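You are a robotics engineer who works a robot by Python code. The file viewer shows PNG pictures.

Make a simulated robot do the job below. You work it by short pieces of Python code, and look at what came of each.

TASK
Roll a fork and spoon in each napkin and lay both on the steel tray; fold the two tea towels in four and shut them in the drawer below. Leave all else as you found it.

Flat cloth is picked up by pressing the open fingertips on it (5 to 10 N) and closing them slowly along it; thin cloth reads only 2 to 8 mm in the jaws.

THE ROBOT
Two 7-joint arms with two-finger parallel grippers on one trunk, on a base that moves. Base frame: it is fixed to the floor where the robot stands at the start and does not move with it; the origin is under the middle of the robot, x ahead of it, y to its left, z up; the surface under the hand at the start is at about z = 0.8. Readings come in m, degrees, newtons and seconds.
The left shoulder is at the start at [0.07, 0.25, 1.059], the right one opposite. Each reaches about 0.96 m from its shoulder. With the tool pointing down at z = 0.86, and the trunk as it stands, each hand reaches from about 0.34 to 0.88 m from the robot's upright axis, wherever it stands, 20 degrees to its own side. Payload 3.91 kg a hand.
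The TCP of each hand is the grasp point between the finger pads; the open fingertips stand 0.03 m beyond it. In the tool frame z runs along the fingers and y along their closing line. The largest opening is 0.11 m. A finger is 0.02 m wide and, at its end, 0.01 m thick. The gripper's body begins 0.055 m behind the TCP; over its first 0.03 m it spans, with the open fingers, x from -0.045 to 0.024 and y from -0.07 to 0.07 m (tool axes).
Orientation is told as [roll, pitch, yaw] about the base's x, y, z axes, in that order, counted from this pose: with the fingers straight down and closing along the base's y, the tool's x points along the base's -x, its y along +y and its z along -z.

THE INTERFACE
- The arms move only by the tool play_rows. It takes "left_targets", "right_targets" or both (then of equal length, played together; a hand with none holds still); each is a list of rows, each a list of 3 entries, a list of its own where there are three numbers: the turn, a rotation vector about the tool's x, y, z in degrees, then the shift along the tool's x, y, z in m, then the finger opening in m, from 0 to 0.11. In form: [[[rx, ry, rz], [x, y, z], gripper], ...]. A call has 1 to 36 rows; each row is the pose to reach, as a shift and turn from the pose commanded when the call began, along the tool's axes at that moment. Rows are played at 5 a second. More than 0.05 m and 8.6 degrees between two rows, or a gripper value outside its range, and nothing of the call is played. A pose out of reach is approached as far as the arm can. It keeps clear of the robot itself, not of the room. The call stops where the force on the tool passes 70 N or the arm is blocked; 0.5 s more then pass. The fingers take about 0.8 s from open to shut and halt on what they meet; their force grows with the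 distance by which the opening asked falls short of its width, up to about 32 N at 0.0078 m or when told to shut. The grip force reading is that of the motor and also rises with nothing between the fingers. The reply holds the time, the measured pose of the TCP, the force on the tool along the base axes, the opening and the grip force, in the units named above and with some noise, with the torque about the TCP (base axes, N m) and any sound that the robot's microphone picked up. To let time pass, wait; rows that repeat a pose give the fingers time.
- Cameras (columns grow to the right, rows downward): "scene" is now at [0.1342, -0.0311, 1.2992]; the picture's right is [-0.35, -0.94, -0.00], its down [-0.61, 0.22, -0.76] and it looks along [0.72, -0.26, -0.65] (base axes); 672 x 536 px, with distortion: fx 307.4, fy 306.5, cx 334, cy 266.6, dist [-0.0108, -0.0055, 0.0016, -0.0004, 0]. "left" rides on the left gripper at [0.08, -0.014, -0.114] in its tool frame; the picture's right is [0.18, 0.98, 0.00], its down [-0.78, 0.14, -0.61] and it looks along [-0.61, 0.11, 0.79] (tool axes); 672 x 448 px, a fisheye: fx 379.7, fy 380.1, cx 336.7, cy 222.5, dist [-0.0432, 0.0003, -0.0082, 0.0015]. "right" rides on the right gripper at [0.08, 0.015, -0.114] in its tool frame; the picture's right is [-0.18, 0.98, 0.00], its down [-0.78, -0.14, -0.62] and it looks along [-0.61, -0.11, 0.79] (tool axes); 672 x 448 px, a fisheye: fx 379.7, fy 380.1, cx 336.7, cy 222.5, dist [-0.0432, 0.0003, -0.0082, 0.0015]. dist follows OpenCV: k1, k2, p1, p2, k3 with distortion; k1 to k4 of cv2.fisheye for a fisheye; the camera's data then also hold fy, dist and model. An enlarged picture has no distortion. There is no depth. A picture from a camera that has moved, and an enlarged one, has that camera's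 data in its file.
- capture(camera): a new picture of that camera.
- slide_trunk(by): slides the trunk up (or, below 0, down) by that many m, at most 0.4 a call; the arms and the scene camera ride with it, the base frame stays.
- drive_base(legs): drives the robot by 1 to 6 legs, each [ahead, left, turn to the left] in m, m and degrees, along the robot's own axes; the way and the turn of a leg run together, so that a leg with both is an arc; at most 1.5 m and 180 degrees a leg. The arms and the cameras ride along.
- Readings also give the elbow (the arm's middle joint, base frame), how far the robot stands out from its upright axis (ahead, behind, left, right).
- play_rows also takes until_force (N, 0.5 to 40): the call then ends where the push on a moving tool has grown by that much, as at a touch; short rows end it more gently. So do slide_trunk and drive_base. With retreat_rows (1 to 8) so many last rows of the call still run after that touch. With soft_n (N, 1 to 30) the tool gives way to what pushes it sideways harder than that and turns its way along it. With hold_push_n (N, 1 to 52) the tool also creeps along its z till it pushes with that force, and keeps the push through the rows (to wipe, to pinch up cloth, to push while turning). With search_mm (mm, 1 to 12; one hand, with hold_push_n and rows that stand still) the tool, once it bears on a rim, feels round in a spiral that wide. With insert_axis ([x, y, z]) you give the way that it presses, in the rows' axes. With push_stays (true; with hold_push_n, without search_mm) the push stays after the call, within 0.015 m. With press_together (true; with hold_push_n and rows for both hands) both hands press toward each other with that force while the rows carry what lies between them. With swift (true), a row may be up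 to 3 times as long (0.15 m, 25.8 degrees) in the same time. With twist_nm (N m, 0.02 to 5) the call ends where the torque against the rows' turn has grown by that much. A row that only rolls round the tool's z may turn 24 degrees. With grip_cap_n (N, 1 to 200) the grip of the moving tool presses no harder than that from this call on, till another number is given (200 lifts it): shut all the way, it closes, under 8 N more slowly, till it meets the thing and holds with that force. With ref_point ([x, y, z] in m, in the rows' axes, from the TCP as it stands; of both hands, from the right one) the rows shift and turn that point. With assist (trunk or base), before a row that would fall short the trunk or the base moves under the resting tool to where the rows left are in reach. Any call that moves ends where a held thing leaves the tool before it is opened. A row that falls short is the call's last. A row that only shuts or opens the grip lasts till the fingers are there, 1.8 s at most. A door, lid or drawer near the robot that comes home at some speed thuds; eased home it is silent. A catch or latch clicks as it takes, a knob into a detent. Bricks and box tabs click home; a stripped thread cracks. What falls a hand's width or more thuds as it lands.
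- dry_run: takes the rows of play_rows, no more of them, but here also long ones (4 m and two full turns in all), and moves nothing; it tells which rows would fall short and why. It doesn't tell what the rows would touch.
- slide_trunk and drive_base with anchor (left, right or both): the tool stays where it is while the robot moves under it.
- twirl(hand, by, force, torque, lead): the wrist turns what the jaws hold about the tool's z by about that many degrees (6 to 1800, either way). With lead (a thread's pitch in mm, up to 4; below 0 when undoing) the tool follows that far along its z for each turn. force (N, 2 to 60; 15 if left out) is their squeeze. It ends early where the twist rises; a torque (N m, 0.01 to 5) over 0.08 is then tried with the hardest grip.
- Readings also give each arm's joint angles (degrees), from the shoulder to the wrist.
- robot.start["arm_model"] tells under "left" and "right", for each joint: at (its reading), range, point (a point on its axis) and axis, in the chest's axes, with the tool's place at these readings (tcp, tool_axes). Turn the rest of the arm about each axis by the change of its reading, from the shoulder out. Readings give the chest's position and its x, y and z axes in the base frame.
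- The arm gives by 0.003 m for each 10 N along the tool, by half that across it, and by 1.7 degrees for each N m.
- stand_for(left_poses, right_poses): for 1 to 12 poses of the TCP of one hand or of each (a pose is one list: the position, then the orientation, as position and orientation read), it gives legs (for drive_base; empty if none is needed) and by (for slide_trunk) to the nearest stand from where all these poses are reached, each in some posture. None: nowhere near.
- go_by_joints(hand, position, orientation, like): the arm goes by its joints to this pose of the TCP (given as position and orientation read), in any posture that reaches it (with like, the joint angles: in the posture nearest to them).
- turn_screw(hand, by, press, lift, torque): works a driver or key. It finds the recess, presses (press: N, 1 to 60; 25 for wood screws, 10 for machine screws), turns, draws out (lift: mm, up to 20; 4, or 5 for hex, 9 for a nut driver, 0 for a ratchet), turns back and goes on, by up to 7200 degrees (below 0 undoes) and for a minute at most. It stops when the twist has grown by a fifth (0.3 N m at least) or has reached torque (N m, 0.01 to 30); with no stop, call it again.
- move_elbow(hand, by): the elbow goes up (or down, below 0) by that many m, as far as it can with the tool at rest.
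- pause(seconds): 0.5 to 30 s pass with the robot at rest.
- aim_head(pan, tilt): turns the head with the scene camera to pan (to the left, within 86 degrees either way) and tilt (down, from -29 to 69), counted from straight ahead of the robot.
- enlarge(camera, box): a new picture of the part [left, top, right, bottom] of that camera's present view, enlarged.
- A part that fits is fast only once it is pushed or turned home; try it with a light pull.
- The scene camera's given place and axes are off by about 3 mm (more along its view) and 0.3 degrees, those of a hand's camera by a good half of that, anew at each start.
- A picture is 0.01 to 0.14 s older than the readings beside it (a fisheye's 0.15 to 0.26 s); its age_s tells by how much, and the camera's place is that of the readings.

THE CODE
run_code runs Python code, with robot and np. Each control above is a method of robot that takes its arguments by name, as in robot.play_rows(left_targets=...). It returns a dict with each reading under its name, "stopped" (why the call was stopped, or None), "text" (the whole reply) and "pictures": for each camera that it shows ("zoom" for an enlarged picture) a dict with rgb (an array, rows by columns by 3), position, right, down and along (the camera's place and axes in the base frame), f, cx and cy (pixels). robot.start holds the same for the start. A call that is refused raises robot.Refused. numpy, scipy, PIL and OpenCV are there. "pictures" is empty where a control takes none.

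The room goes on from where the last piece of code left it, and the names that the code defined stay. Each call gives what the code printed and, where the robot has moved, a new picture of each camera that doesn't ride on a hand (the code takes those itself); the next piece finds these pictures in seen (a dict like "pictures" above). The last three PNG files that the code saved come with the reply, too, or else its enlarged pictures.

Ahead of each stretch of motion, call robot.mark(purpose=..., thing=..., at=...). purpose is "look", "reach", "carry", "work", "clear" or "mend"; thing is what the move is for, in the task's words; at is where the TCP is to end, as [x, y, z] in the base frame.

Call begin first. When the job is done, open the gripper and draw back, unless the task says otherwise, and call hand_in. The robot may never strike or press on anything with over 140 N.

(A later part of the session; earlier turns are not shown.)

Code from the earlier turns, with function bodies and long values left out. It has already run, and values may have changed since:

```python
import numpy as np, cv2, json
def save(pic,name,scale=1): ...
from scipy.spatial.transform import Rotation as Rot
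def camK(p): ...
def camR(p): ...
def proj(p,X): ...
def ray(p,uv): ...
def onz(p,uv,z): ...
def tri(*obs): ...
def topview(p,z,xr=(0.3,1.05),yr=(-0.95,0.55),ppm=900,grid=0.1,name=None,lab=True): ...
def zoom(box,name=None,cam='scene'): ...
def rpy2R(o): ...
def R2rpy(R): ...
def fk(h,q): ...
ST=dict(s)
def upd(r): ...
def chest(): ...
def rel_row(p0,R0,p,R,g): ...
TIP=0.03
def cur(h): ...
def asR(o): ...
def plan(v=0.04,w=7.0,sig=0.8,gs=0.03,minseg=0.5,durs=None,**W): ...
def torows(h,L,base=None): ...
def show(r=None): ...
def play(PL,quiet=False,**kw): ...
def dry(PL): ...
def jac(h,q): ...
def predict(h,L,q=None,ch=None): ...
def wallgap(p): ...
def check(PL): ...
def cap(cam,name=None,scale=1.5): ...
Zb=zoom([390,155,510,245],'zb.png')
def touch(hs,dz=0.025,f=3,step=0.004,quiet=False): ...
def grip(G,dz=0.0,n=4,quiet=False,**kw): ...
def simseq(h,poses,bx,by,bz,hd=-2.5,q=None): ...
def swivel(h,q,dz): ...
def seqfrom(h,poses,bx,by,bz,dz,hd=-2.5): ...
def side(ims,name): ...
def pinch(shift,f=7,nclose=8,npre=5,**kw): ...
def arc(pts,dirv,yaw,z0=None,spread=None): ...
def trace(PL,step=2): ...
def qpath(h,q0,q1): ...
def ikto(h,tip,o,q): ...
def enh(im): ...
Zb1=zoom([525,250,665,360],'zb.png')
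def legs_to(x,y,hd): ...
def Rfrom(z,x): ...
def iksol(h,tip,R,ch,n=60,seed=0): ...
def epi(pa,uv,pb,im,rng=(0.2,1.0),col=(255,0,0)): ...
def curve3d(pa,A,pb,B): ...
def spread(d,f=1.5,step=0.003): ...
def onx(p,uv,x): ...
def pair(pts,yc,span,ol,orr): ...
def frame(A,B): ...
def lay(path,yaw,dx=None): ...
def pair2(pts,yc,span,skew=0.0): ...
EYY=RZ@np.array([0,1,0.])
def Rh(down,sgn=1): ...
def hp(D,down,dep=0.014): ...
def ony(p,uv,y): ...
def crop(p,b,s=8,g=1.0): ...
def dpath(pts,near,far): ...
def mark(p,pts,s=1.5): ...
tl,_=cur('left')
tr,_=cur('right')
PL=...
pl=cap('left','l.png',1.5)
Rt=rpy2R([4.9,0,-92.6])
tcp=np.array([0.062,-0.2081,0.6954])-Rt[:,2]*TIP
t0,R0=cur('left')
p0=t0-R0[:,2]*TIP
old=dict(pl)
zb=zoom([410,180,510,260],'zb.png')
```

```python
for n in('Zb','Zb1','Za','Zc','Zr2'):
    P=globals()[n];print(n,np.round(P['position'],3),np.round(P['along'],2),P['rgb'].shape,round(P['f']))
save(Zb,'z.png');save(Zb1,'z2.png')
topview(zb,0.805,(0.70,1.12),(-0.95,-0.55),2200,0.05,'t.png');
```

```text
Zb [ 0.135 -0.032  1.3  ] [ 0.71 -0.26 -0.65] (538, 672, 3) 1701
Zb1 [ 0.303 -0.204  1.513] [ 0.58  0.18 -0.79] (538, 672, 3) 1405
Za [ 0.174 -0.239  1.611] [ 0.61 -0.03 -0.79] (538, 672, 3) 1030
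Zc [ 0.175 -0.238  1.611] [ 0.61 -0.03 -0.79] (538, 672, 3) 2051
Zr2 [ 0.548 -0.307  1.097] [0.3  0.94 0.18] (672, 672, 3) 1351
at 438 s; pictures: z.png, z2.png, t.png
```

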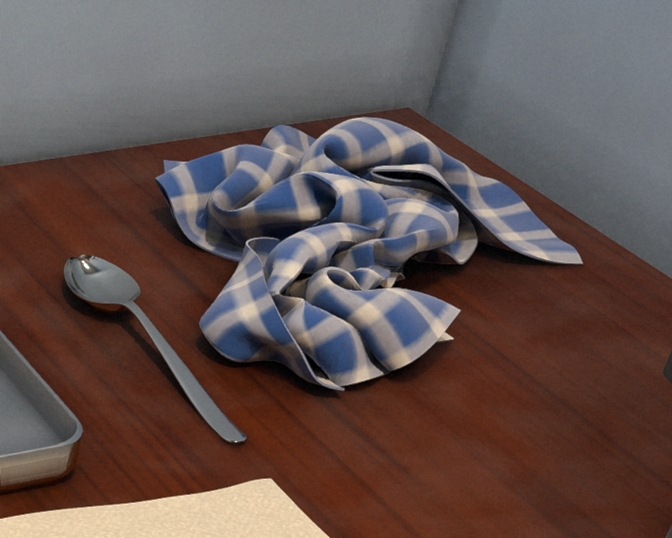

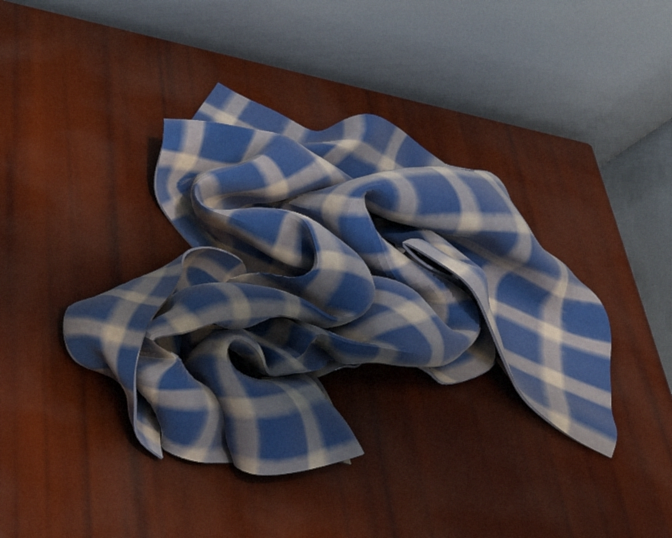

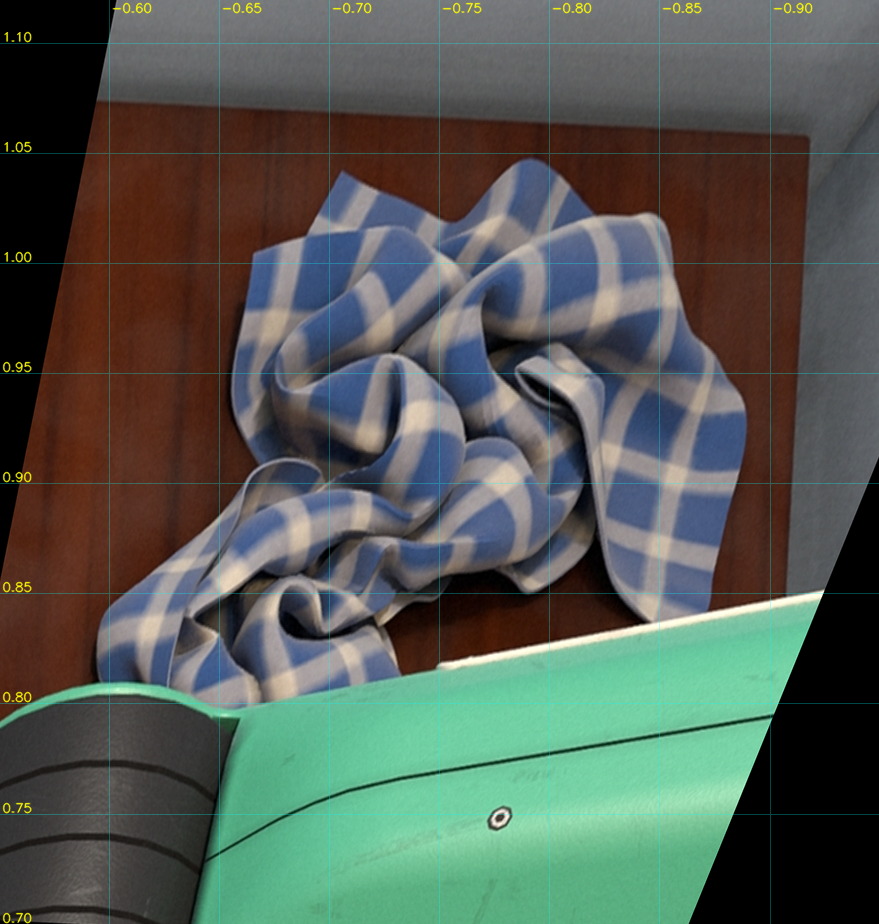

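```python
print('A ',tri((Zb,(461,309)),(Zb1,(363,455))))
print("A'",tri((Zb,(453,339)),(Zb1,(350,463))))
print('C1',tri((Zb,(156,178)),(Zb1,(165,119)),(zb,(143,135))))
print('C2',tri((Zb,(165,160)),(Zb1,(218,82)),(zb,(193,94))))
print('tipR',tri((Zb,(582,263)),(Zb1,(613,457))))
print('tipL',tri((Zb,(343,390)),(Zb1,(160,459))))
print('C1 left edge');curve3d(Zb1,[(158,160),(156,190),(172,225),(190,245)],Zb,[(156,178),(170,205),(180,230),(200,250),(230,260)])
print('C1 far edge');curve3d(Zb1,[(200,121),(240,126),(275,131)],Zb,[(156,178),(180,163),(215,152),(250,145),(290,158)])
print('A right edge');curve3d(Zb1,[(345,425),(330,398),(318,378)],Zb,[(461,309),(435,297),(405,289),(385,288)])
print('A near edge');curve3d(Zb1,[(325,463),(290,472),(255,474),(232,460)],Zb,[(461,309),(445,332),(420,355),(400,368),(385,369),(375,355)])
```

```text
A  (array([ 0.7724, -0.7212,  0.8293]), array([0.0002, 0.0002]))
A' (array([ 0.7847, -0.7354,  0.8008]), array([0.0001, 0.0001]))
C1 (array([ 0.9771, -0.6538,  0.8279]), array([0.0005, 0.0004, 0.0009]))
C2 (array([ 1.0434, -0.7069,  0.8029]), array([0.0006, 0.0005, 0.0003]))
tipR (array([ 0.8299, -0.8682,  0.8021]), array([0.0003, 0.0003]))
tipL (array([ 0.7533, -0.6357,  0.8066]), array([0.0002, 0.0002]))
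C1 left edge
(158, 160) [ 0.9534 -0.6536  0.8159] [0.0001 0.0001] [172. 211.]
(156, 190) [ 0.9388 -0.6562  0.8056] [0. 0.] [186. 236.]
(172, 225) [ 0.919  -0.6653  0.8005] [0. 0.] [215. 255.]
(190, 245) [ 0.9088 -0.6719  0.8004] [0.0025 0.0025] [229. 260.]
C1 far edge
(200, 121) [ 0.9707 -0.6664  0.8385] [0. 0.] [182. 163.]
(240, 126) [ 0.9716 -0.6869  0.8408] [0. 0.] [210. 154.]
(275, 131) [ 0.9745 -0.7066  0.8401] [0. 0.] [233. 148.]
A right edge
(345, 425) [ 0.7872 -0.7152  0.8302] [0.0001 0.0001] [435. 297.]
(330, 398) [ 0.8055 -0.7147  0.825 ] [0. 0.] [411. 291.]
(318, 378) [ 0.8217 -0.7162  0.8178] [0. 0.] [391. 288.]
A near edge
(325, 463) [ 0.7703 -0.7112  0.8165] [0. 0.] [442. 334.]
(290, 472) [ 0.7561 -0.6896  0.8215] [0.0001 0.0001] [430. 346.]
(255, 474) [ 0.7529 -0.6757  0.8163] [0. 0.] [410. 362.]
(232, 460) [ 0.7646 -0.6726  0.8057] [0. 0.] [386. 369.]
at 438 s; pictures: none, as the robot has not moved
```

```python
def Rdir(head,down,roll=0,side=1):
    h=np.radians(head);a=np.radians(down)
    zt=np.array([np.cos(a)*np.cos(h),np.cos(a)*np.sin(h),-np.sin(a)]);xt=side*np.array([-np.sin(h),np.cos(h),0])
    return Rfrom(zt,xt)@Rot.from_euler('z',roll,degrees=True).as_matrix()
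A=np.array([0.7724,-0.7212,0.8293])
for cz in(1.15,1.22):
  for head in(0,15,30):
    R=Rdir(head,38)
    simseq('right',[(np.array([0.6,-0.6,0.92]),R2rpy(Rdir(head,65,0)).round(0)),((A+[0.018,0.012,-0.003]).round(3),R2rpy(R).round(0))],-0.056,-0.229,cz)
```

```text
right [ 0.6  -0.6   0.92] [ 25.   0. -90.] q [  96.   58. -103.  101. -106.   63.  -45.] elb [ 0.21 -0.82  1.17] gap 0.086 err 0.0
   right [ 0.79  -0.709  0.826] [ 52.   0. -90.] q [  79.   46. -102.   61. -117.   20.  -54.] elb [ 0.27 -0.77  1.09] gap 0.086 err 0.0
   right [ 0.6  -0.6   0.92] [ 25.   0. -75.] q [  97.   60. -104.   99.  -98.   58.  -65.] elb [ 0.2  -0.82  1.17] gap 0.079 err 0.0
   right [ 0.79  -0.709  0.826] [ 52.   0. -75.] q [  72.   46.  -88.   53.  -74.   24. -114.] elb [ 0.27 -0.77  1.06] gap 0.08 err 0.0
   right [ 0.6  -0.6   0.92] [ 25.   0. -60.] q [  97.   60. -104.   96.  -88.   56.  -87.] elb [ 0.2  -0.83  1.17] gap 0.077 err 0.0
   right [ 0.79  -0.709  0.826] [ 52.   0. -60.] q [  70.   41.  -79.   39.  -53.   40. -151.] elb [ 0.28 -0.74  1.05] gap 0.078 err 0.0
   right [ 0.6  -0.6   0.92] [ 25.   0. -90.] q [  89.   57. -104.   99. -112.   57.  -42.] elb [ 0.22 -0.81  1.21] gap 0.09 err 0.0
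   right [ 0.79  -0.709  0.826] [ 52.   0. -90.] q [  73.   41. -104.   53. -118.   13.  -52.] elb [ 0.29 -0.74  1.13] gap 0.091 err 0.0
   right [ 0.6  -0.6   0.92] [ 25.   0. -75.] q [  90.   58. -106.   97. -103.   52.  -63.] elb [ 0.21 -0.82  1.22] gap 0.084 err 0.0
   right [ 0.79  -0.709  0.826] [ 52.   0. -75.] q [  64.   41.  -81.   44.  -68.   22. -127.] elb [ 0.27 -0.74  1.09] gap 0.085 err 0.0
   right [ 0.6  -0.6   0.92] [ 25.   0. -60.] q [  91.   59. -106.   94.  -92.   49.  -87.] elb [ 0.21 -0.82  1.22] gap 0.082 err 0.0
   right [ 0.79  -0.709  0.826] [ 52.   0. -60.] q [  64.   34.  -72.   26.  -49.   42. -163.] elb [ 0.3  -0.7   1.08] gap 0.084 err 0.0
at 438 s; pictures: none, as the robot has not moved
```

```python
RA=Rdir(12,38)
pre=A+np.array([-0.04,0.002,0.02])
PL=plan(right=[([0.62,-0.50,1.02],Rdir(30,68),0.035),(pre+[0,0,0.16],RA,0.026)],left=[([0.25,-0.10,0.99],[0,-10,-5],0.045),([0.38,-0.06,1.10],[0,-20,0],0.06)],v=0.04,w=8)
check(PL);trace(PL,3)
```

```text
right 17 rows; end q [ 71.  53. -96.  65. -87.  14. -95.] elbow [ 0.227 -0.798  1.296] min wall gap (centre) 0.104 err 0.0001
left 17 rows; end q [ 78.  52. -93. 140.  56. -88.  92.] elbow [0.291 0.31  1.325] min wall gap (centre) 0.13 err 0.0001
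every row is in reach
right 0 [ 0.444 -0.422  0.961] [ 1. -8. -4.] q [  86.   39. -119.  112. -114.   61.  -97.] elb [ 0.31 -0.73  1.35] gap 0.176
right 3 [ 0.501 -0.447  0.98 ] [  8.  -8. -22.] q [  86.   43. -114.  105. -109.   57.  -91.] elb [ 0.29 -0.75  1.35] gap 0.154
right 6 [ 0.569 -0.478  1.003] [ 17.  -4. -44.] q [  85.   45. -109.   97. -103.   52.  -82.] elb [ 0.28 -0.76  1.35] gap 0.143
right 9 [ 0.633 -0.528  1.018] [ 26.  -1. -62.] q [  83.   48. -105.   88. -102.   45.  -75.] elb [ 0.27 -0.78  1.34] gap 0.131
right 12 [ 0.686 -0.629  1.014] [ 40.  -1. -71.] q [  78.   53. -102.   79. -103.   28.  -78.] elb [ 0.23 -0.8   1.33] gap 0.107
right 15 [ 0.729 -0.713  1.01 ] [ 51.  -0. -78.] q [ 72.  53. -97.  66. -89.  15. -93.] elb [ 0.23 -0.8   1.3 ] gap 0.107
right 16 [ 0.732 -0.719  1.009] [ 52.   0. -78.] q [ 71.  53. -96.  65. -87.  14. -95.] elb [ 0.23 -0.8   1.3 ] gap 0.107
left 0 [ 0.133 -0.139  0.873] [  0.  -0. -10.] q [  47.   31. -115.  133.   31.  -86.  106.] elb [0.28 0.2  1.13] gap 0.242
left 3 [ 0.17  -0.127  0.911] [ 0. -3. -8.] q [  52.   35. -112.  137.   33.  -88.  105.] elb [0.29 0.22 1.16] gap 0.221
left 6 [ 0.216 -0.111  0.956] [ 0. -7. -6.] q [  58.   39. -108.  141.   38.  -90.  104.] elb [0.3  0.24 1.2 ] gap 0.196
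left 9 [ 0.266 -0.095  1.004] [  0. -11.  -4.] q [  65.   44. -103.  143.   44.  -90.  101.] elb [0.3  0.27 1.25] gap 0.17
left 12 [ 0.326 -0.077  1.055] [  0. -16.  -2.] q [ 72.  49. -97. 143.  51. -89.  96.] elb [0.3  0.29 1.29] gap 0.146
left 15 [ 0.376 -0.061  1.097] [  0. -20.  -0.] q [ 78.  52. -93. 140.  56. -88.  92.] elb [0.29 0.31 1.32] gap 0.13
left 16 [ 0.38 -0.06  1.1 ] [  0. -20.   0.] q [ 78.  52. -93. 140.  56. -88.  92.] elb [0.29 0.31 1.32] gap 0.13
at 438 s; pictures: scene
```

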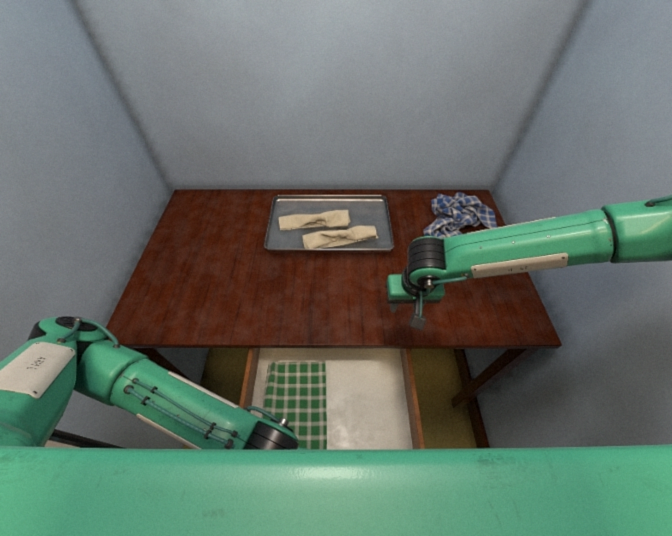

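```python
PL=plan(right=[([0.63,-0.50,1.0],Rdir(28,68),0.035),(pre+[0,0,0.14],RA,0.026)],left=[([0.25,-0.10,0.99],[0,-10,-5],0.045),([0.38,-0.08,1.08],[0,-20,0],0.06)],v=0.04,w=8)
robot.mark(purpose='reach',thing='blue tea towel',at=[0.768,-0.715,0.845])
r=play(PL)
pr0=cap('right')
r=upd(robot.slide_trunk(by=-0.14));show(r)
pr=cap('right')
Ap=np.array([0.7847,-0.7354,0.8008])
side([mark(pr0,[A,Ap],1),mark(pr,[A,Ap],1)],'h.png')
zr=zoom([250,80,450,240],'zr.png','right')
```

```text
stopped: None | t 442.5
left tip [ 0.3794 -0.0809  1.0812] rpy [-0.1, -20.0, -0.3] F [-0.2, 0.0, 0.9] open 0.0602 gf 0.0 
    q [75.9, 48.2, -94.1, 138.9, 52.6, -88.9, 94.4] elbow [0.3059, 0.291, 1.311]
right tip [ 0.7316 -0.7197  0.9893] rpy [51.7, 0.1, -78.2] F [-1.2, -0.7, -0.3] open 0.0253 gf 0.0 
    q [69.9, 52.3, -96.6, 64.5, -87.8, 12.5, -94.4] elbow [0.2272, -0.7959, 1.2889]
base [-0.0645, -0.2294, -2.9] chest [-0.0558, -0.2292, 1.3806] out [0.83, 0.29, 0.6, 0.63]
{"left joints allow a turn about the tool's z of": [290.0, -100.0], "right joints allow a turn about the tool's z of": [360.0, -70.0]}
stopped: None | t 444.7
left tip [ 0.379  -0.0811  0.9417] rpy [-0.1, -20.1, -0.3] F [-0.4, 0.3, 0.7] open 0.0602 gf 0.1 
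    q [75.9, 48.2, -94.0, 138.9, 52.6, -88.9, 94.3] elbow [0.3061, 0.2909, 1.171]
right tip [ 0.7315 -0.7197  0.8506] rpy [51.8, 0.1, -78.2] F [-0.9, -0.5, -0.3] open 0.0253 gf 0.0 
    q [70.0, 52.2, -96.7, 64.4, -87.4, 12.5, -94.8] elbow [0.227, -0.796, 1.15]
base [-0.0645, -0.2294, -2.9] chest [-0.0566, -0.229, 1.2409] out [0.83, 0.29, 0.6, 0.63]
at 445 s; pictures: scene, h.png, zr.png
```

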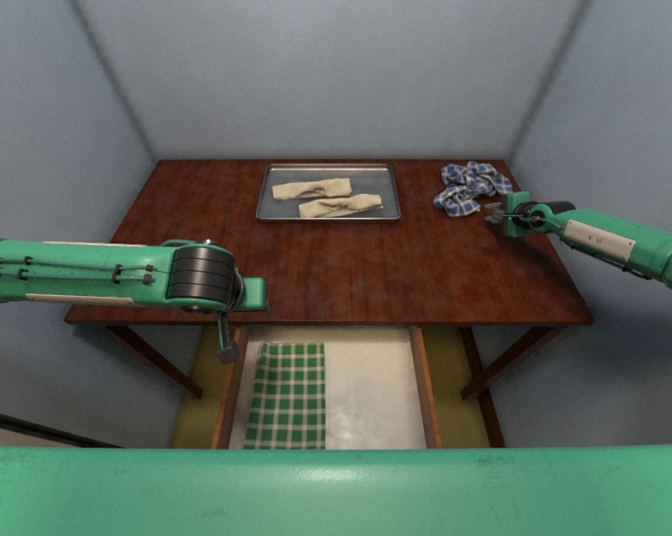

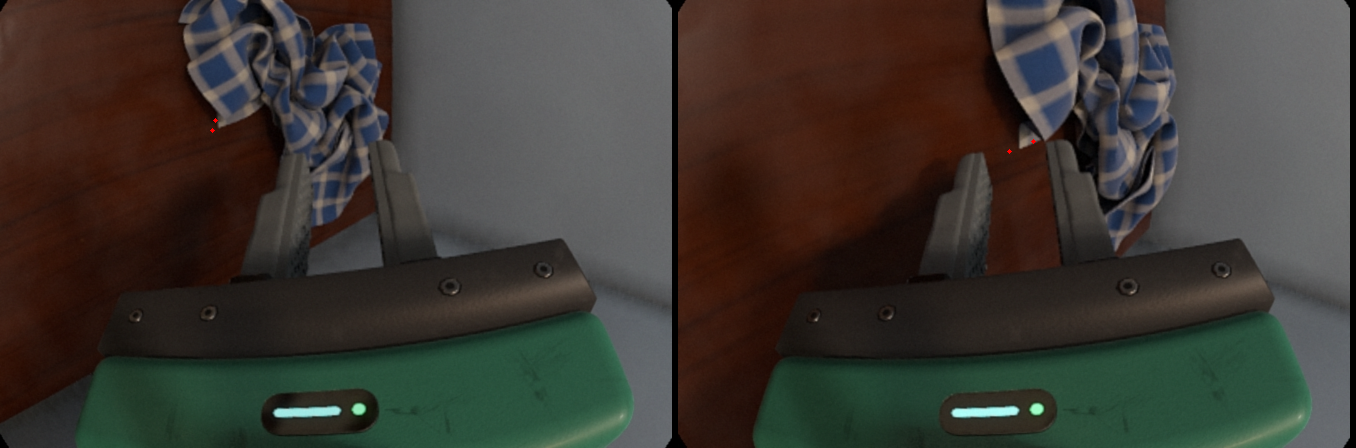

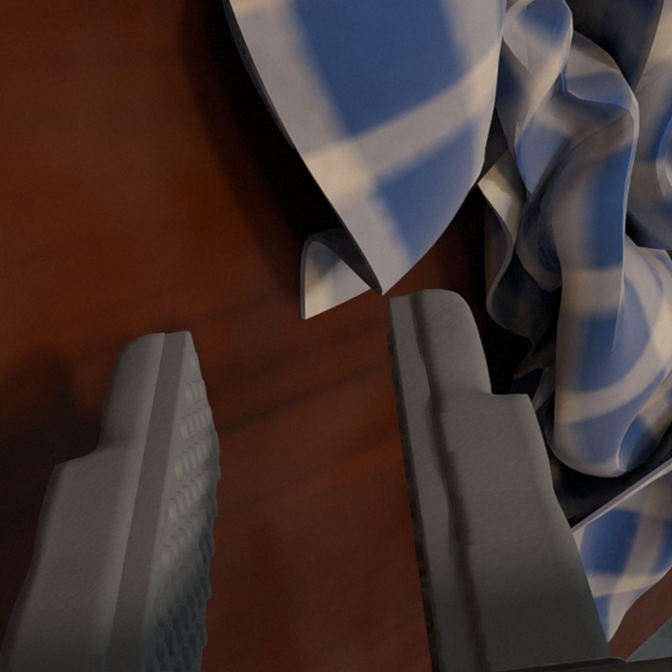

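```python
zb=zoom([428,152,520,225],'zb.png')
zr2=zoom([290,0,510,270],'zr2.png','right')
z3=zoom([430,185,490,225],'z.png')
```

```text
at 445 s; pictures: zb.png, zr2.png, z.png
```

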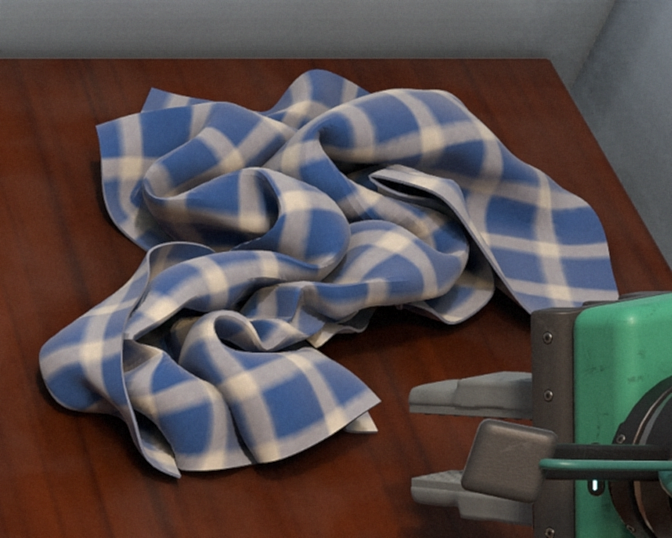

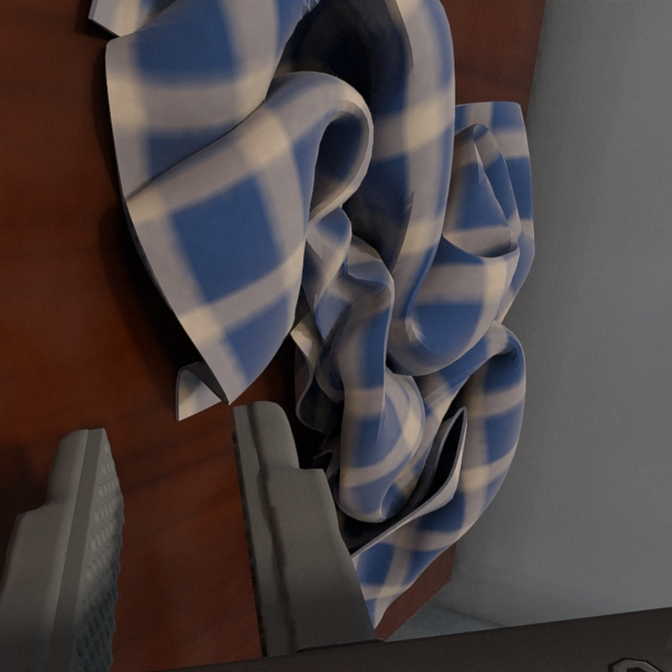

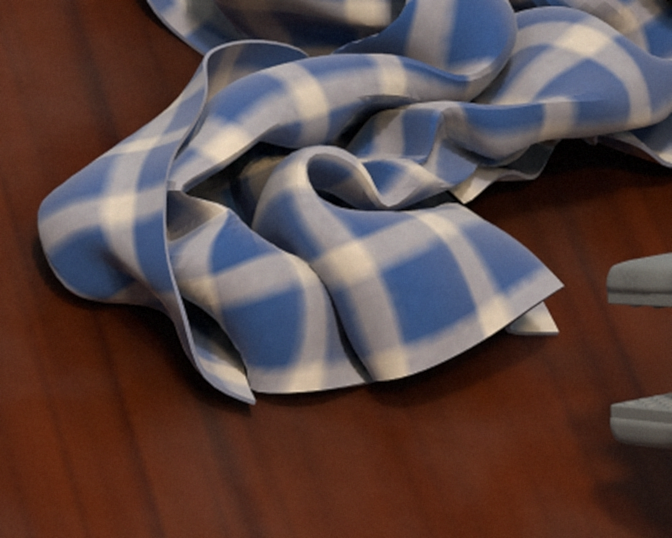

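```python
Ar,e=tri((pr0,(219.5,127)),(zr,(383,293)));print(Ar,e)
print(tri((z3,(564,286)),(zr,(383,293))),"A'",tri((z3,(558,333)),(zr,(305,318))),onz(zr,(305,318),0.805))
curve3d(zr,[(320,235),(345,228)],z3,[(564,286),(545,300),(520,318),(508,328),(520,335)])
curve3d(zr,[(430,245),(480,175),(500,100)],z3,[(564,286),(540,260),(500,228),(465,203),(420,207)])
curve3d(zr,[(340,215),(300,160),(250,60)],z3,[(564,286),(530,310),(490,337),(440,362),(380,380)])
for ro in(-35,35):
    R=Rdir(12,40,ro);print(ro,R.round(2).T)
```

```text
[ 0.7719 -0.7236  0.8374] [0.0031 0.0031]
(array([ 0.7657, -0.7172,  0.8396]), array([0.0025, 0.0025])) A' (array([ 0.7768, -0.7292,  0.8129]), array([0.003, 0.003])) [ 0.79088661 -0.73518529  0.805     ]
(320, 235) [ 0.7615 -0.7089  0.8332] [0.0001 0.0001] [536. 307.]
(345, 228) [ 0.7508 -0.7039  0.8464] [0. 0.] [550. 297.]
(430, 245) [ 0.8543 -0.7359  0.7918] [0.0012 0.0012] [467. 205.]
(480, 175) [ 0.8048 -0.7062  0.8342] [0.0021 0.0021] [472. 208.]
(500, 100) [ 0.7832 -0.6904  0.852 ] [0.0004 0.0004] [467. 205.]
(340, 215) [ 0.7486 -0.7015  0.8473] [0.0001 0.0001] [545. 299.]
(300, 160) [ 0.7456 -0.6938  0.8428] [0.0001 0.0001] [514. 321.]
(250, 60) [ 0.7373 -0.6798  0.8419] [0. 0.] [472. 346.]
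-35 [[-0.53  0.72 -0.44]
 [ 0.4   0.67  0.63]
 [ 0.75  0.16 -0.64]]
35 [[ 0.19  0.88  0.44]
 [ 0.63 -0.45  0.63]
 [ 0.75  0.16 -0.64]]
at 445 s; pictures: none, as the robot has not moved
```

```python
RG=Rdir(12,39,-32)
PL=plan(right=[([0.757,-0.723,0.836],RG,0.034),([0.792,-0.718,0.832],RG,0.034)],v=[0.02,0.012],w=8,sig=0.6)
check(PL)
r=play(PL)
zr=zoom([250,60,450,240],'zr.png','right');z3=zoom([435,185,505,232],'z.png')
```

```text
right 9 rows; end q [  63.   39.  -79.   41.  -72.   22. -155.] elbow [ 0.278 -0.729  1.098] min wall gap (centre) 0.113 err 0.0001
every row is in reach
stopped: None | t 447.4
left tip [ 0.3792 -0.0807  0.9412] rpy [-0.1, -20.0, -0.3] F [-0.3, 0.1, 0.8] open 0.0602 gf 0.0 
    q [75.8, 48.3, -94.1, 138.9, 52.5, -88.9, 94.3] elbow [0.3061, 0.2909, 1.171]
right tip [ 0.7926 -0.7177  0.8321] rpy [46.6, -24.3, -56.6] F [-1.4, -0.4, -0.4] open 0.0323 gf 0.0 
    q [63.1, 39.8, -79.2, 43.0, -73.3, 21.6, -153.7] elbow [0.2731, -0.7351, 1.1001]
base [-0.0645, -0.2294, -2.9] chest [-0.0559, -0.2289, 1.2408] out [0.89, 0.29, 0.6, 0.57]
{"right joints allow a turn about the tool's z of": [360.0, -20.0]}
at 447 s; pictures: scene, zr.png, z.png
```

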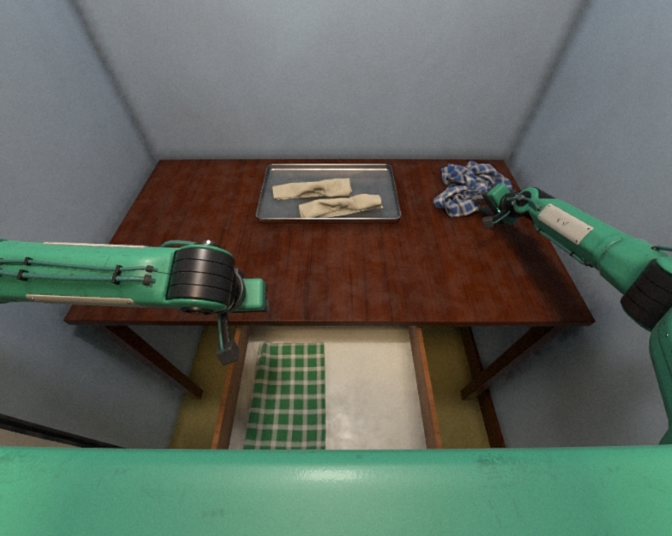

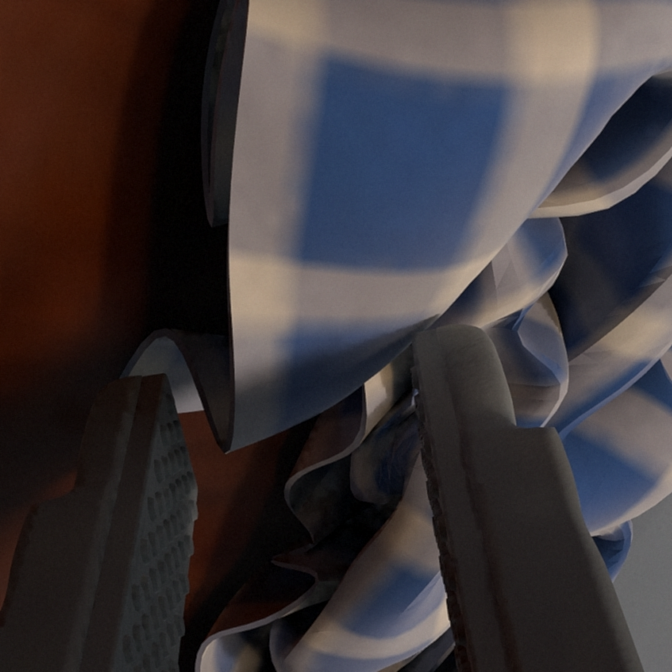

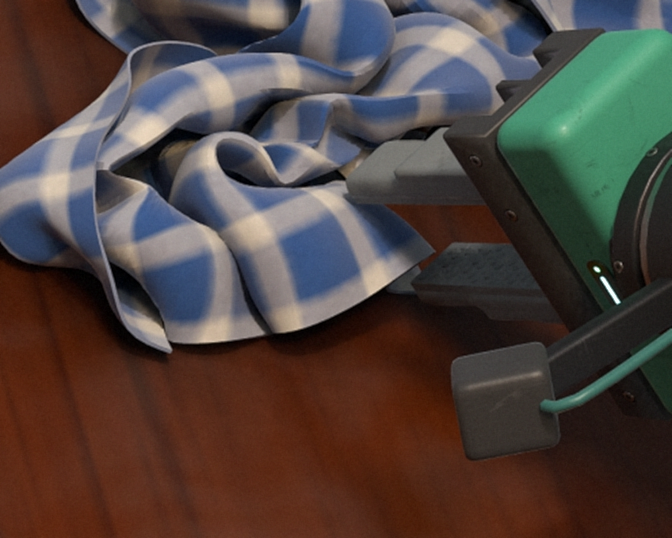

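```python
t,R=cur('right');d=R@np.array([0.004,-0.002,0.005])
r=play({'right':[(t+d*0.3,R,0.024),(t+d*0.8,R,0.014),(t+d,R,0.0),(t+d,R,0.0)]})
zr=zoom([250,60,450,240],'zr.png','right')
q0=np.array(ST['right_joint angles'])
for o in([0,0,-90],[25,0,-80]):
  simseq('right',[([0.76,-0.66,0.95],R2rpy(Rdir(15,50,-15)).round(0)),([0.60,-0.45,1.12],o),([0.52,-0.33,1.17],o)],-0.056,-0.229,1.24)
```

```text
stopped: None | t 448.3
left tip [ 0.3792 -0.0806  0.9411] rpy [-0.1, -20.0, -0.3] F [-0.3, 0.0, 0.6] open 0.0602 gf 0.1 
    q [75.8, 48.3, -94.1, 138.9, 52.5, -88.9, 94.3] elbow [0.3061, 0.2909, 1.171]
right tip [ 0.7934 -0.7148  0.8258] rpy [46.3, -24.5, -56.5] F [-1.1, -0.3, -0.1] open 0.0022 gf 32.1 
    q [62.8, 39.0, -79.3, 42.1, -73.6, 21.3, -153.9] elbow [0.2763, -0.731, 1.097]
base [-0.0645, -0.2294, -2.9] chest [-0.0559, -0.2289, 1.2408] out [0.88, 0.29, 0.6, 0.56]
{"right joints allow a turn about the tool's z of": [360.0, -20.0]}
   right [ 0.76 -0.66  0.95] [ 39. -10. -63.] q [  82.   47.  -95.   65.  -91.   37. -105.] elb [ 0.27 -0.77  1.2 ] gap 0.134 err 0.0
   right [ 0.6  -0.45  1.12] [0, 0, -90] q [104.  33. -98.  82. -78.  92. -45.] elb [ 0.32 -0.7   1.33] gap 0.132 err 0.0
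   right [ 0.52 -0.33  1.17] [0, 0, -90] q [109.  26. -95.  92. -72.  93. -26.] elb [ 0.34 -0.65  1.36] gap 0.213 err 0.0
   right [ 0.76 -0.66  0.95] [ 39. -10. -63.] q [  82.   47.  -95.   65.  -91.   37. -105.] elb [ 0.27 -0.77  1.2 ] gap 0.134 err 0.0
   right [ 0.6  -0.45  1.12] [25, 0, -80] q [103.  44. -96. 102. -98.  74. -43.] elb [ 0.28 -0.76  1.31] gap 0.12 err 0.0
   right [ 0.52 -0.33  1.17] [25, 0, -80] q [109.  34. -93. 111. -95.  81. -23.] elb [ 0.32 -0.7   1.35] gap 0.152 err 0.0
at 448 s; pictures: scene, zr.png
```

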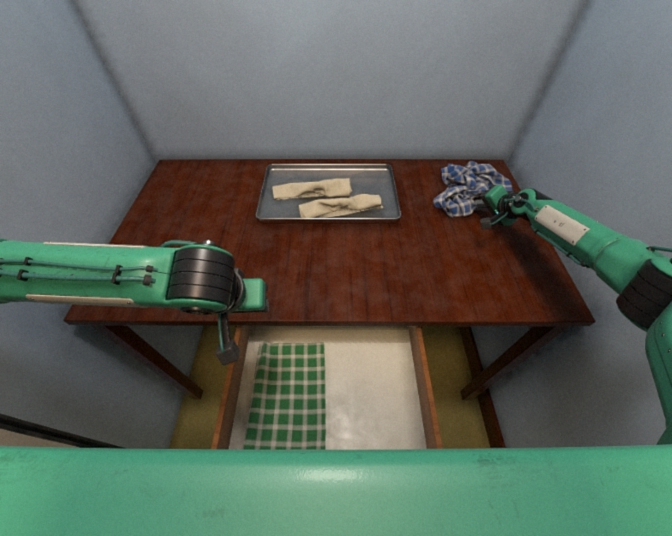

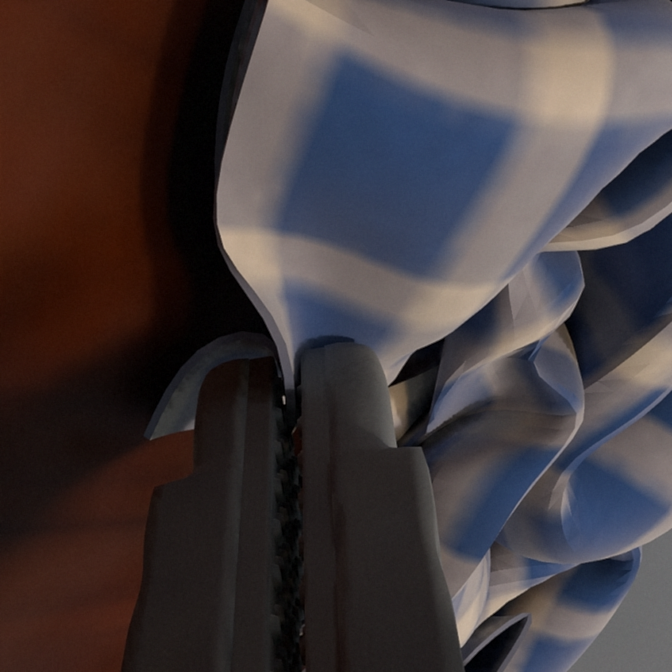

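```python
robot.mark(purpose='carry',thing='blue tea towel',at=[0.51,-0.36,1.48])
r=upd(robot.slide_trunk(by=0.255));show(r)
PL=plan(right=[([0.70,-0.62,1.27],Rdir(15,50,-15),0),([0.60,-0.50,1.42],[25,0,-85],0),([0.52,-0.37,1.46],[20,0,-90],0)],v=[0.04,0.035,0.025],w=8,sig=1.0)
check(PL);trace(PL,3)
```

```text
stopped: None | t 451.7
left tip [ 0.3787 -0.0805  1.1953] rpy [0.0, -20.0, -0.3] F [-0.1, -0.2, 1.1] open 0.0602 gf 0.1 
    q [75.6, 48.2, -94.3, 139.0, 52.2, -88.9, 94.5] elbow [0.3059, 0.291, 1.4259]
right tip [ 0.7932 -0.7147  1.0791] rpy [46.2, -24.5, -56.5] F [-0.6, -0.6, -0.4] open 0.0022 gf 31.8 
    q [62.7, 39.0, -79.6, 42.0, -72.9, 21.1, -154.3] elbow [0.275, -0.7299, 1.352]
base [-0.0645, -0.2294, -2.9] chest [-0.0553, -0.2289, 1.497] out [0.88, 0.29, 0.6, 0.56]
right 22 rows; end q [112.  35. -92. 107. -88.  88. -20.] elbow [ 0.302 -0.709  1.626] min wall gap (centre) 0.097 err 0.0001
every row is in reach
right 0 [ 0.791 -0.712  1.084] [ 46. -24. -57.] q [  63.   39.  -81.   42.  -74.   21. -152.] elb [ 0.28 -0.73  1.36] gap 0.177
right 3 [ 0.756 -0.677  1.155] [ 43. -18. -59.] q [  77.   49.  -97.   65.  -94.   24. -111.] elb [ 0.26 -0.78  1.43] gap 0.127
right 6 [ 0.709 -0.629  1.25 ] [ 40. -11. -63.] q [  87.   54.  -98.   83. -102.   40.  -88.] elb [ 0.23 -0.81  1.48] gap 0.1
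right 9 [ 0.662 -0.574  1.327] [ 34.  -5. -71.] q [  96.   54.  -97.   94. -104.   57.  -68.] elb [ 0.23 -0.8   1.52] gap 0.1
right 12 [ 0.615 -0.518  1.396] [ 27.  -1. -81.] q [104.  50. -95. 100. -99.  73. -50.] elb [ 0.25 -0.79  1.56] gap 0.119
right 15 [ 0.574 -0.459  1.433] [ 23.   0. -87.] q [108.  45. -94. 104. -94.  82. -36.] elb [ 0.27 -0.76  1.59] gap 0.146
right 18 [ 0.538 -0.399  1.451] [ 21.   0. -89.] q [111.  39. -92. 107. -90.  86. -25.] elb [ 0.29 -0.73  1.61] gap 0.179
right 21 [ 0.52 -0.37  1.46] [ 20.   0. -90.] q [112.  35. -92. 107. -88.  88. -20.] elb [ 0.3  -0.71  1.63] gap 0.199
right 21 [ 0.52 -0.37  1.46] [ 20.   0. -90.] q [112.  35. -92. 107. -88.  88. -20.] elb [ 0.3  -0.71  1.63] gap 0.199
at 452 s; pictures: scene
```

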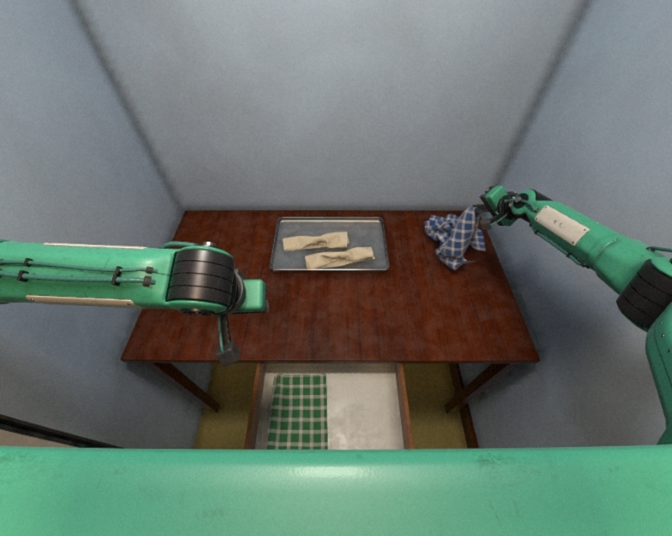

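```python
PL=plan(right=[([0.72,-0.61,1.28],Rdir(15,56,-15),0),([0.62,-0.49,1.42],[22,0,-85],0),([0.52,-0.36,1.46],[18,0,-90],0)],v=[0.04,0.035,0.022],w=8,sig=1.0)
check(PL)
r=play(PL)
ps=cap('scene');pl=cap('left','l.png',1);pr=cap('right','r.png',1.5)
z=zoom([290,140,490,380],'z.png')
```

```text
right 23 rows; end q [114.  33. -94. 105. -85.  87. -21.] elbow [ 0.304 -0.698  1.638] min wall gap (centre) 0.122 err 0.0001
every row is in reach
stopped: None | t 459.3
left tip [ 0.3793 -0.08    1.1957] rpy [-0.1, -20.0, -0.3] F [-0.4, 0.0, 1.1] open 0.0602 gf 0.0 
    q [75.8, 48.3, -94.1, 138.9, 52.5, -88.9, 94.4] elbow [0.3059, 0.291, 1.4259]
right tip [ 0.5182 -0.3623  1.4613] rpy [18.2, 0.0, -89.6] F [-0.9, -0.4, -0.8] open 0.0022 gf 31.6 
    q [115.1, 34.0, -94.1, 106.4, -84.4, 87.3, -20.7] elbow [0.2989, -0.702, 1.6402]
base [-0.0645, -0.2294, -2.9] chest [-0.0554, -0.2279, 1.4959] out [0.61, 0.29, 0.61, 0.53]
{"right joints allow a turn about the tool's z of": [190.0, -150.0]}
at 462 s; pictures: scene, l.png, r.png, z.png
```

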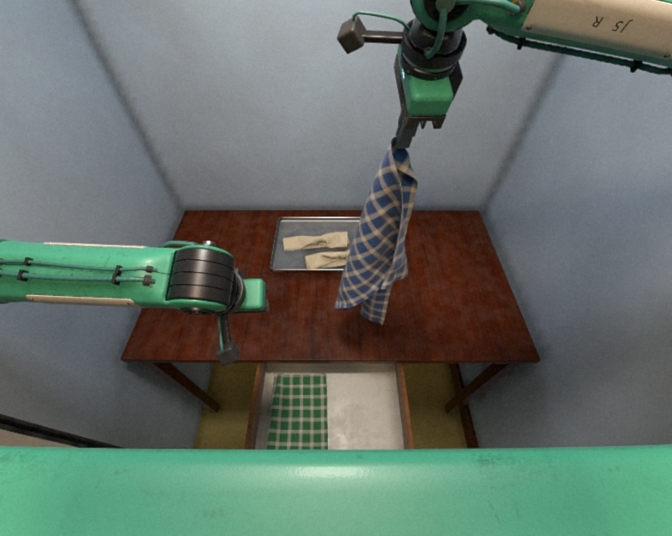

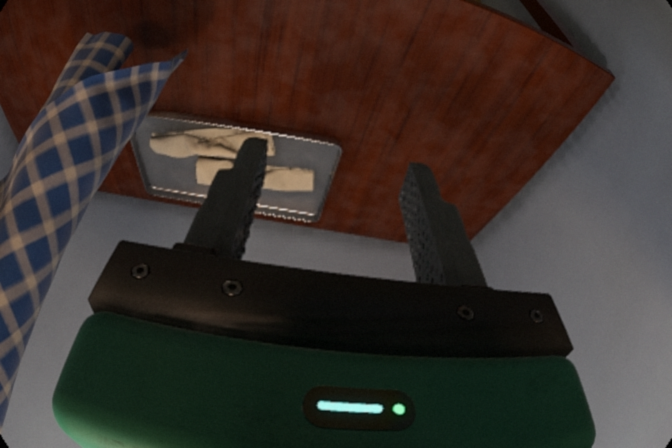

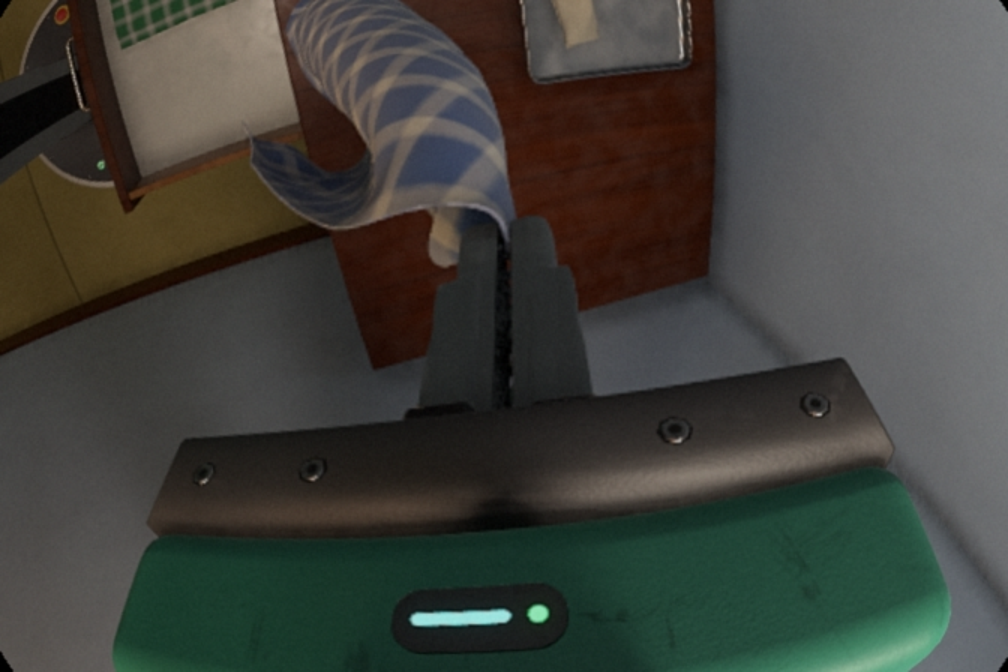

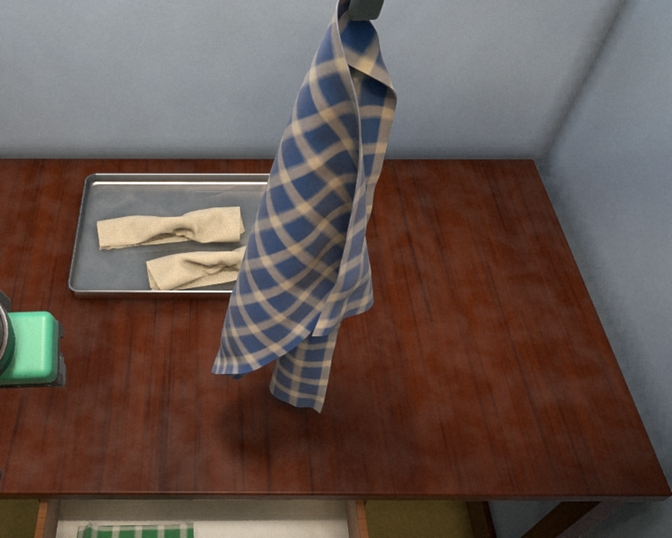

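```python
z=zoom([325,235,425,335],'z.png')
zr=zoom([140,0,350,190],'zr.png','right')
zl=zoom([0,0,210,220],'zl.png','left')
ps2=cap('scene');print(np.abs(ps2['rgb'].astype(float)-ps['rgb']).mean())
```

```text
2.1376340026060174
at 462 s; pictures: z.png, zr.png, zl.png
```

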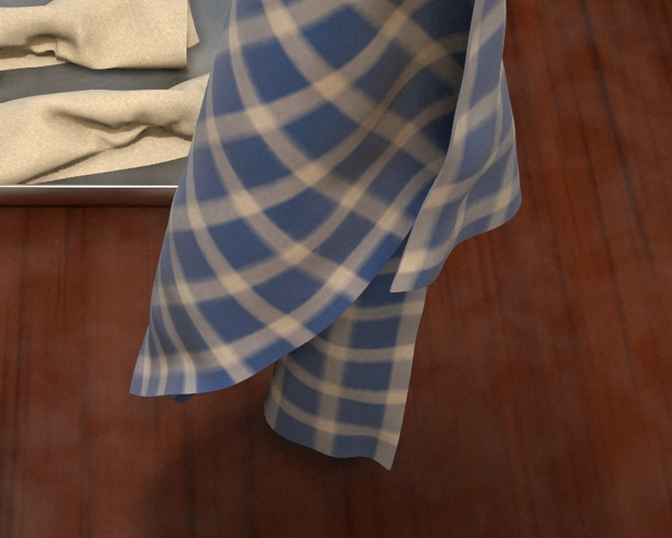

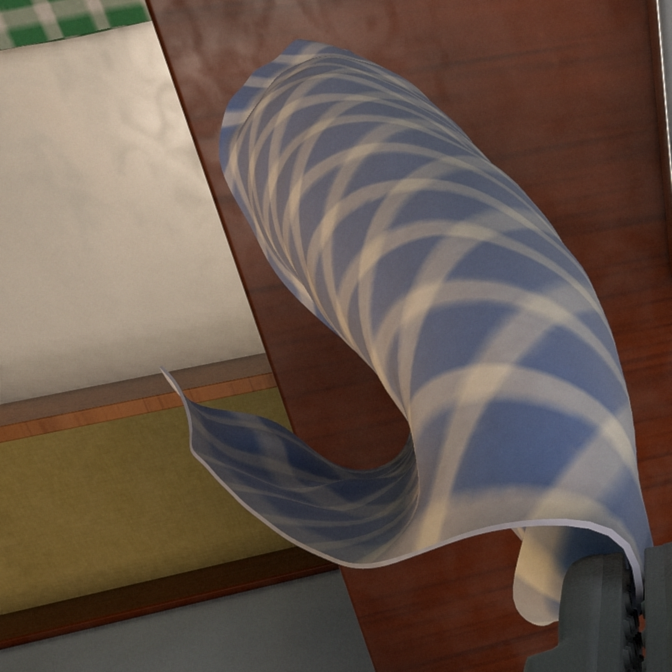

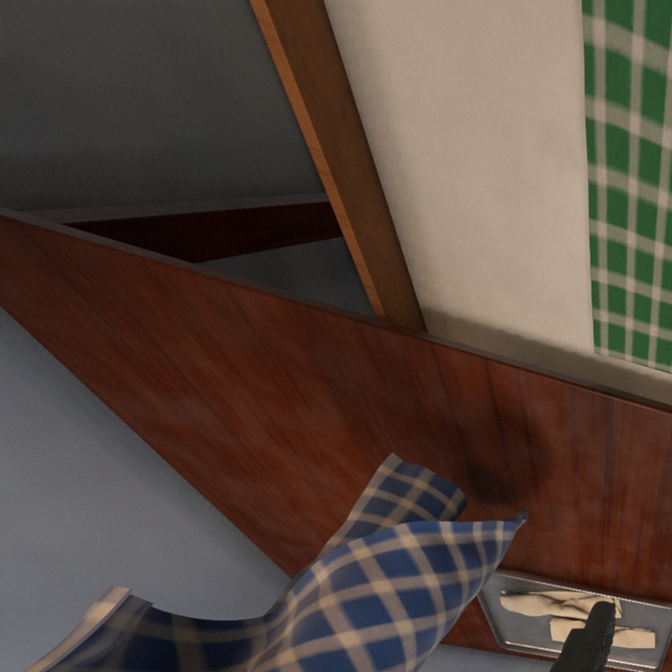

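```python
zl2=zoom([0,150,90,290],'zl.png','left')
K,e=tri((z,(391,292)),(zr,(162,368)));print('K',K,e,'dist to grip',np.linalg.norm(K-cur('right')[0]))
print('in zl',proj(zl,K[None]),proj(pl,K[None]),proj(zl2,K[None]))
print('short edge');curve3d(z,[(400,260),(415,220),(440,165),(455,110),(470,30)],zr,[(162,368),(178,390),(190,420),(193,450),(215,480),(260,520),(310,555),(360,567),(420,550)])
print('long edge');curve3d(z,[(425,288),(442,270),(460,243),(490,232),(520,205)],zr,[(162,368),(185,398),(230,413),(270,420),(310,450),(360,470),(400,462),(412,430)])
print('bottom',tri((z,(391,470)),(zl,(392,453))),tri((z,(130,393)),(zl,(522,520))),tri((z,(183,402)),(zl,(528,510))))
```

```text
K [ 0.413  -0.3559  1.1933] [0.0003 0.0003] dist to grip 0.28796969315039084
in zl [[140.11131015 580.14721513]] [[-32.51698872 157.5631657 ]] [[-387.79991894    3.72411868]]
short edge
(400, 260) [ 0.4168 -0.3574  1.2092] [0.0001 0.0001] [170. 379.]
(415, 220) [ 0.421  -0.3609  1.2288] [0.0001 0.0001] [181. 399.]
(440, 165) [ 0.4241 -0.3664  1.2575] [0.0001 0.0001] [191. 435.]
(455, 110) [ 0.4278 -0.3679  1.2834] [0.0001 0.0001] [199. 459.]
(470, 30) [ 0.4367 -0.3698  1.3144] [0.0002 0.0002] [226. 490.]
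long edge
(425, 288) [ 0.4162 -0.3697  1.1902] [0. 0.] [187. 399.]
(442, 270) [ 0.427  -0.3788  1.186 ] [0. 0.] [225. 411.]
(460, 243) [ 0.4426 -0.3892  1.1815] [0.0002 0.0002] [274. 423.]
(490, 232) [ 0.4512 -0.4041  1.1761] [0. 0.] [307. 448.]
(520, 205) [ 0.4883 -0.4303  1.1427] [0. 0.] [401. 458.]
bottom (array([ 0.4722, -0.3995,  0.9303]), array([0.0004, 0.0004])) (array([ 0.5126, -0.2629,  0.9506]), array([0.0007, 0.0007])) (array([ 0.5644, -0.2978,  0.8501]), array([0.0008, 0.0008]))
at 462 s; pictures: zl.png
```

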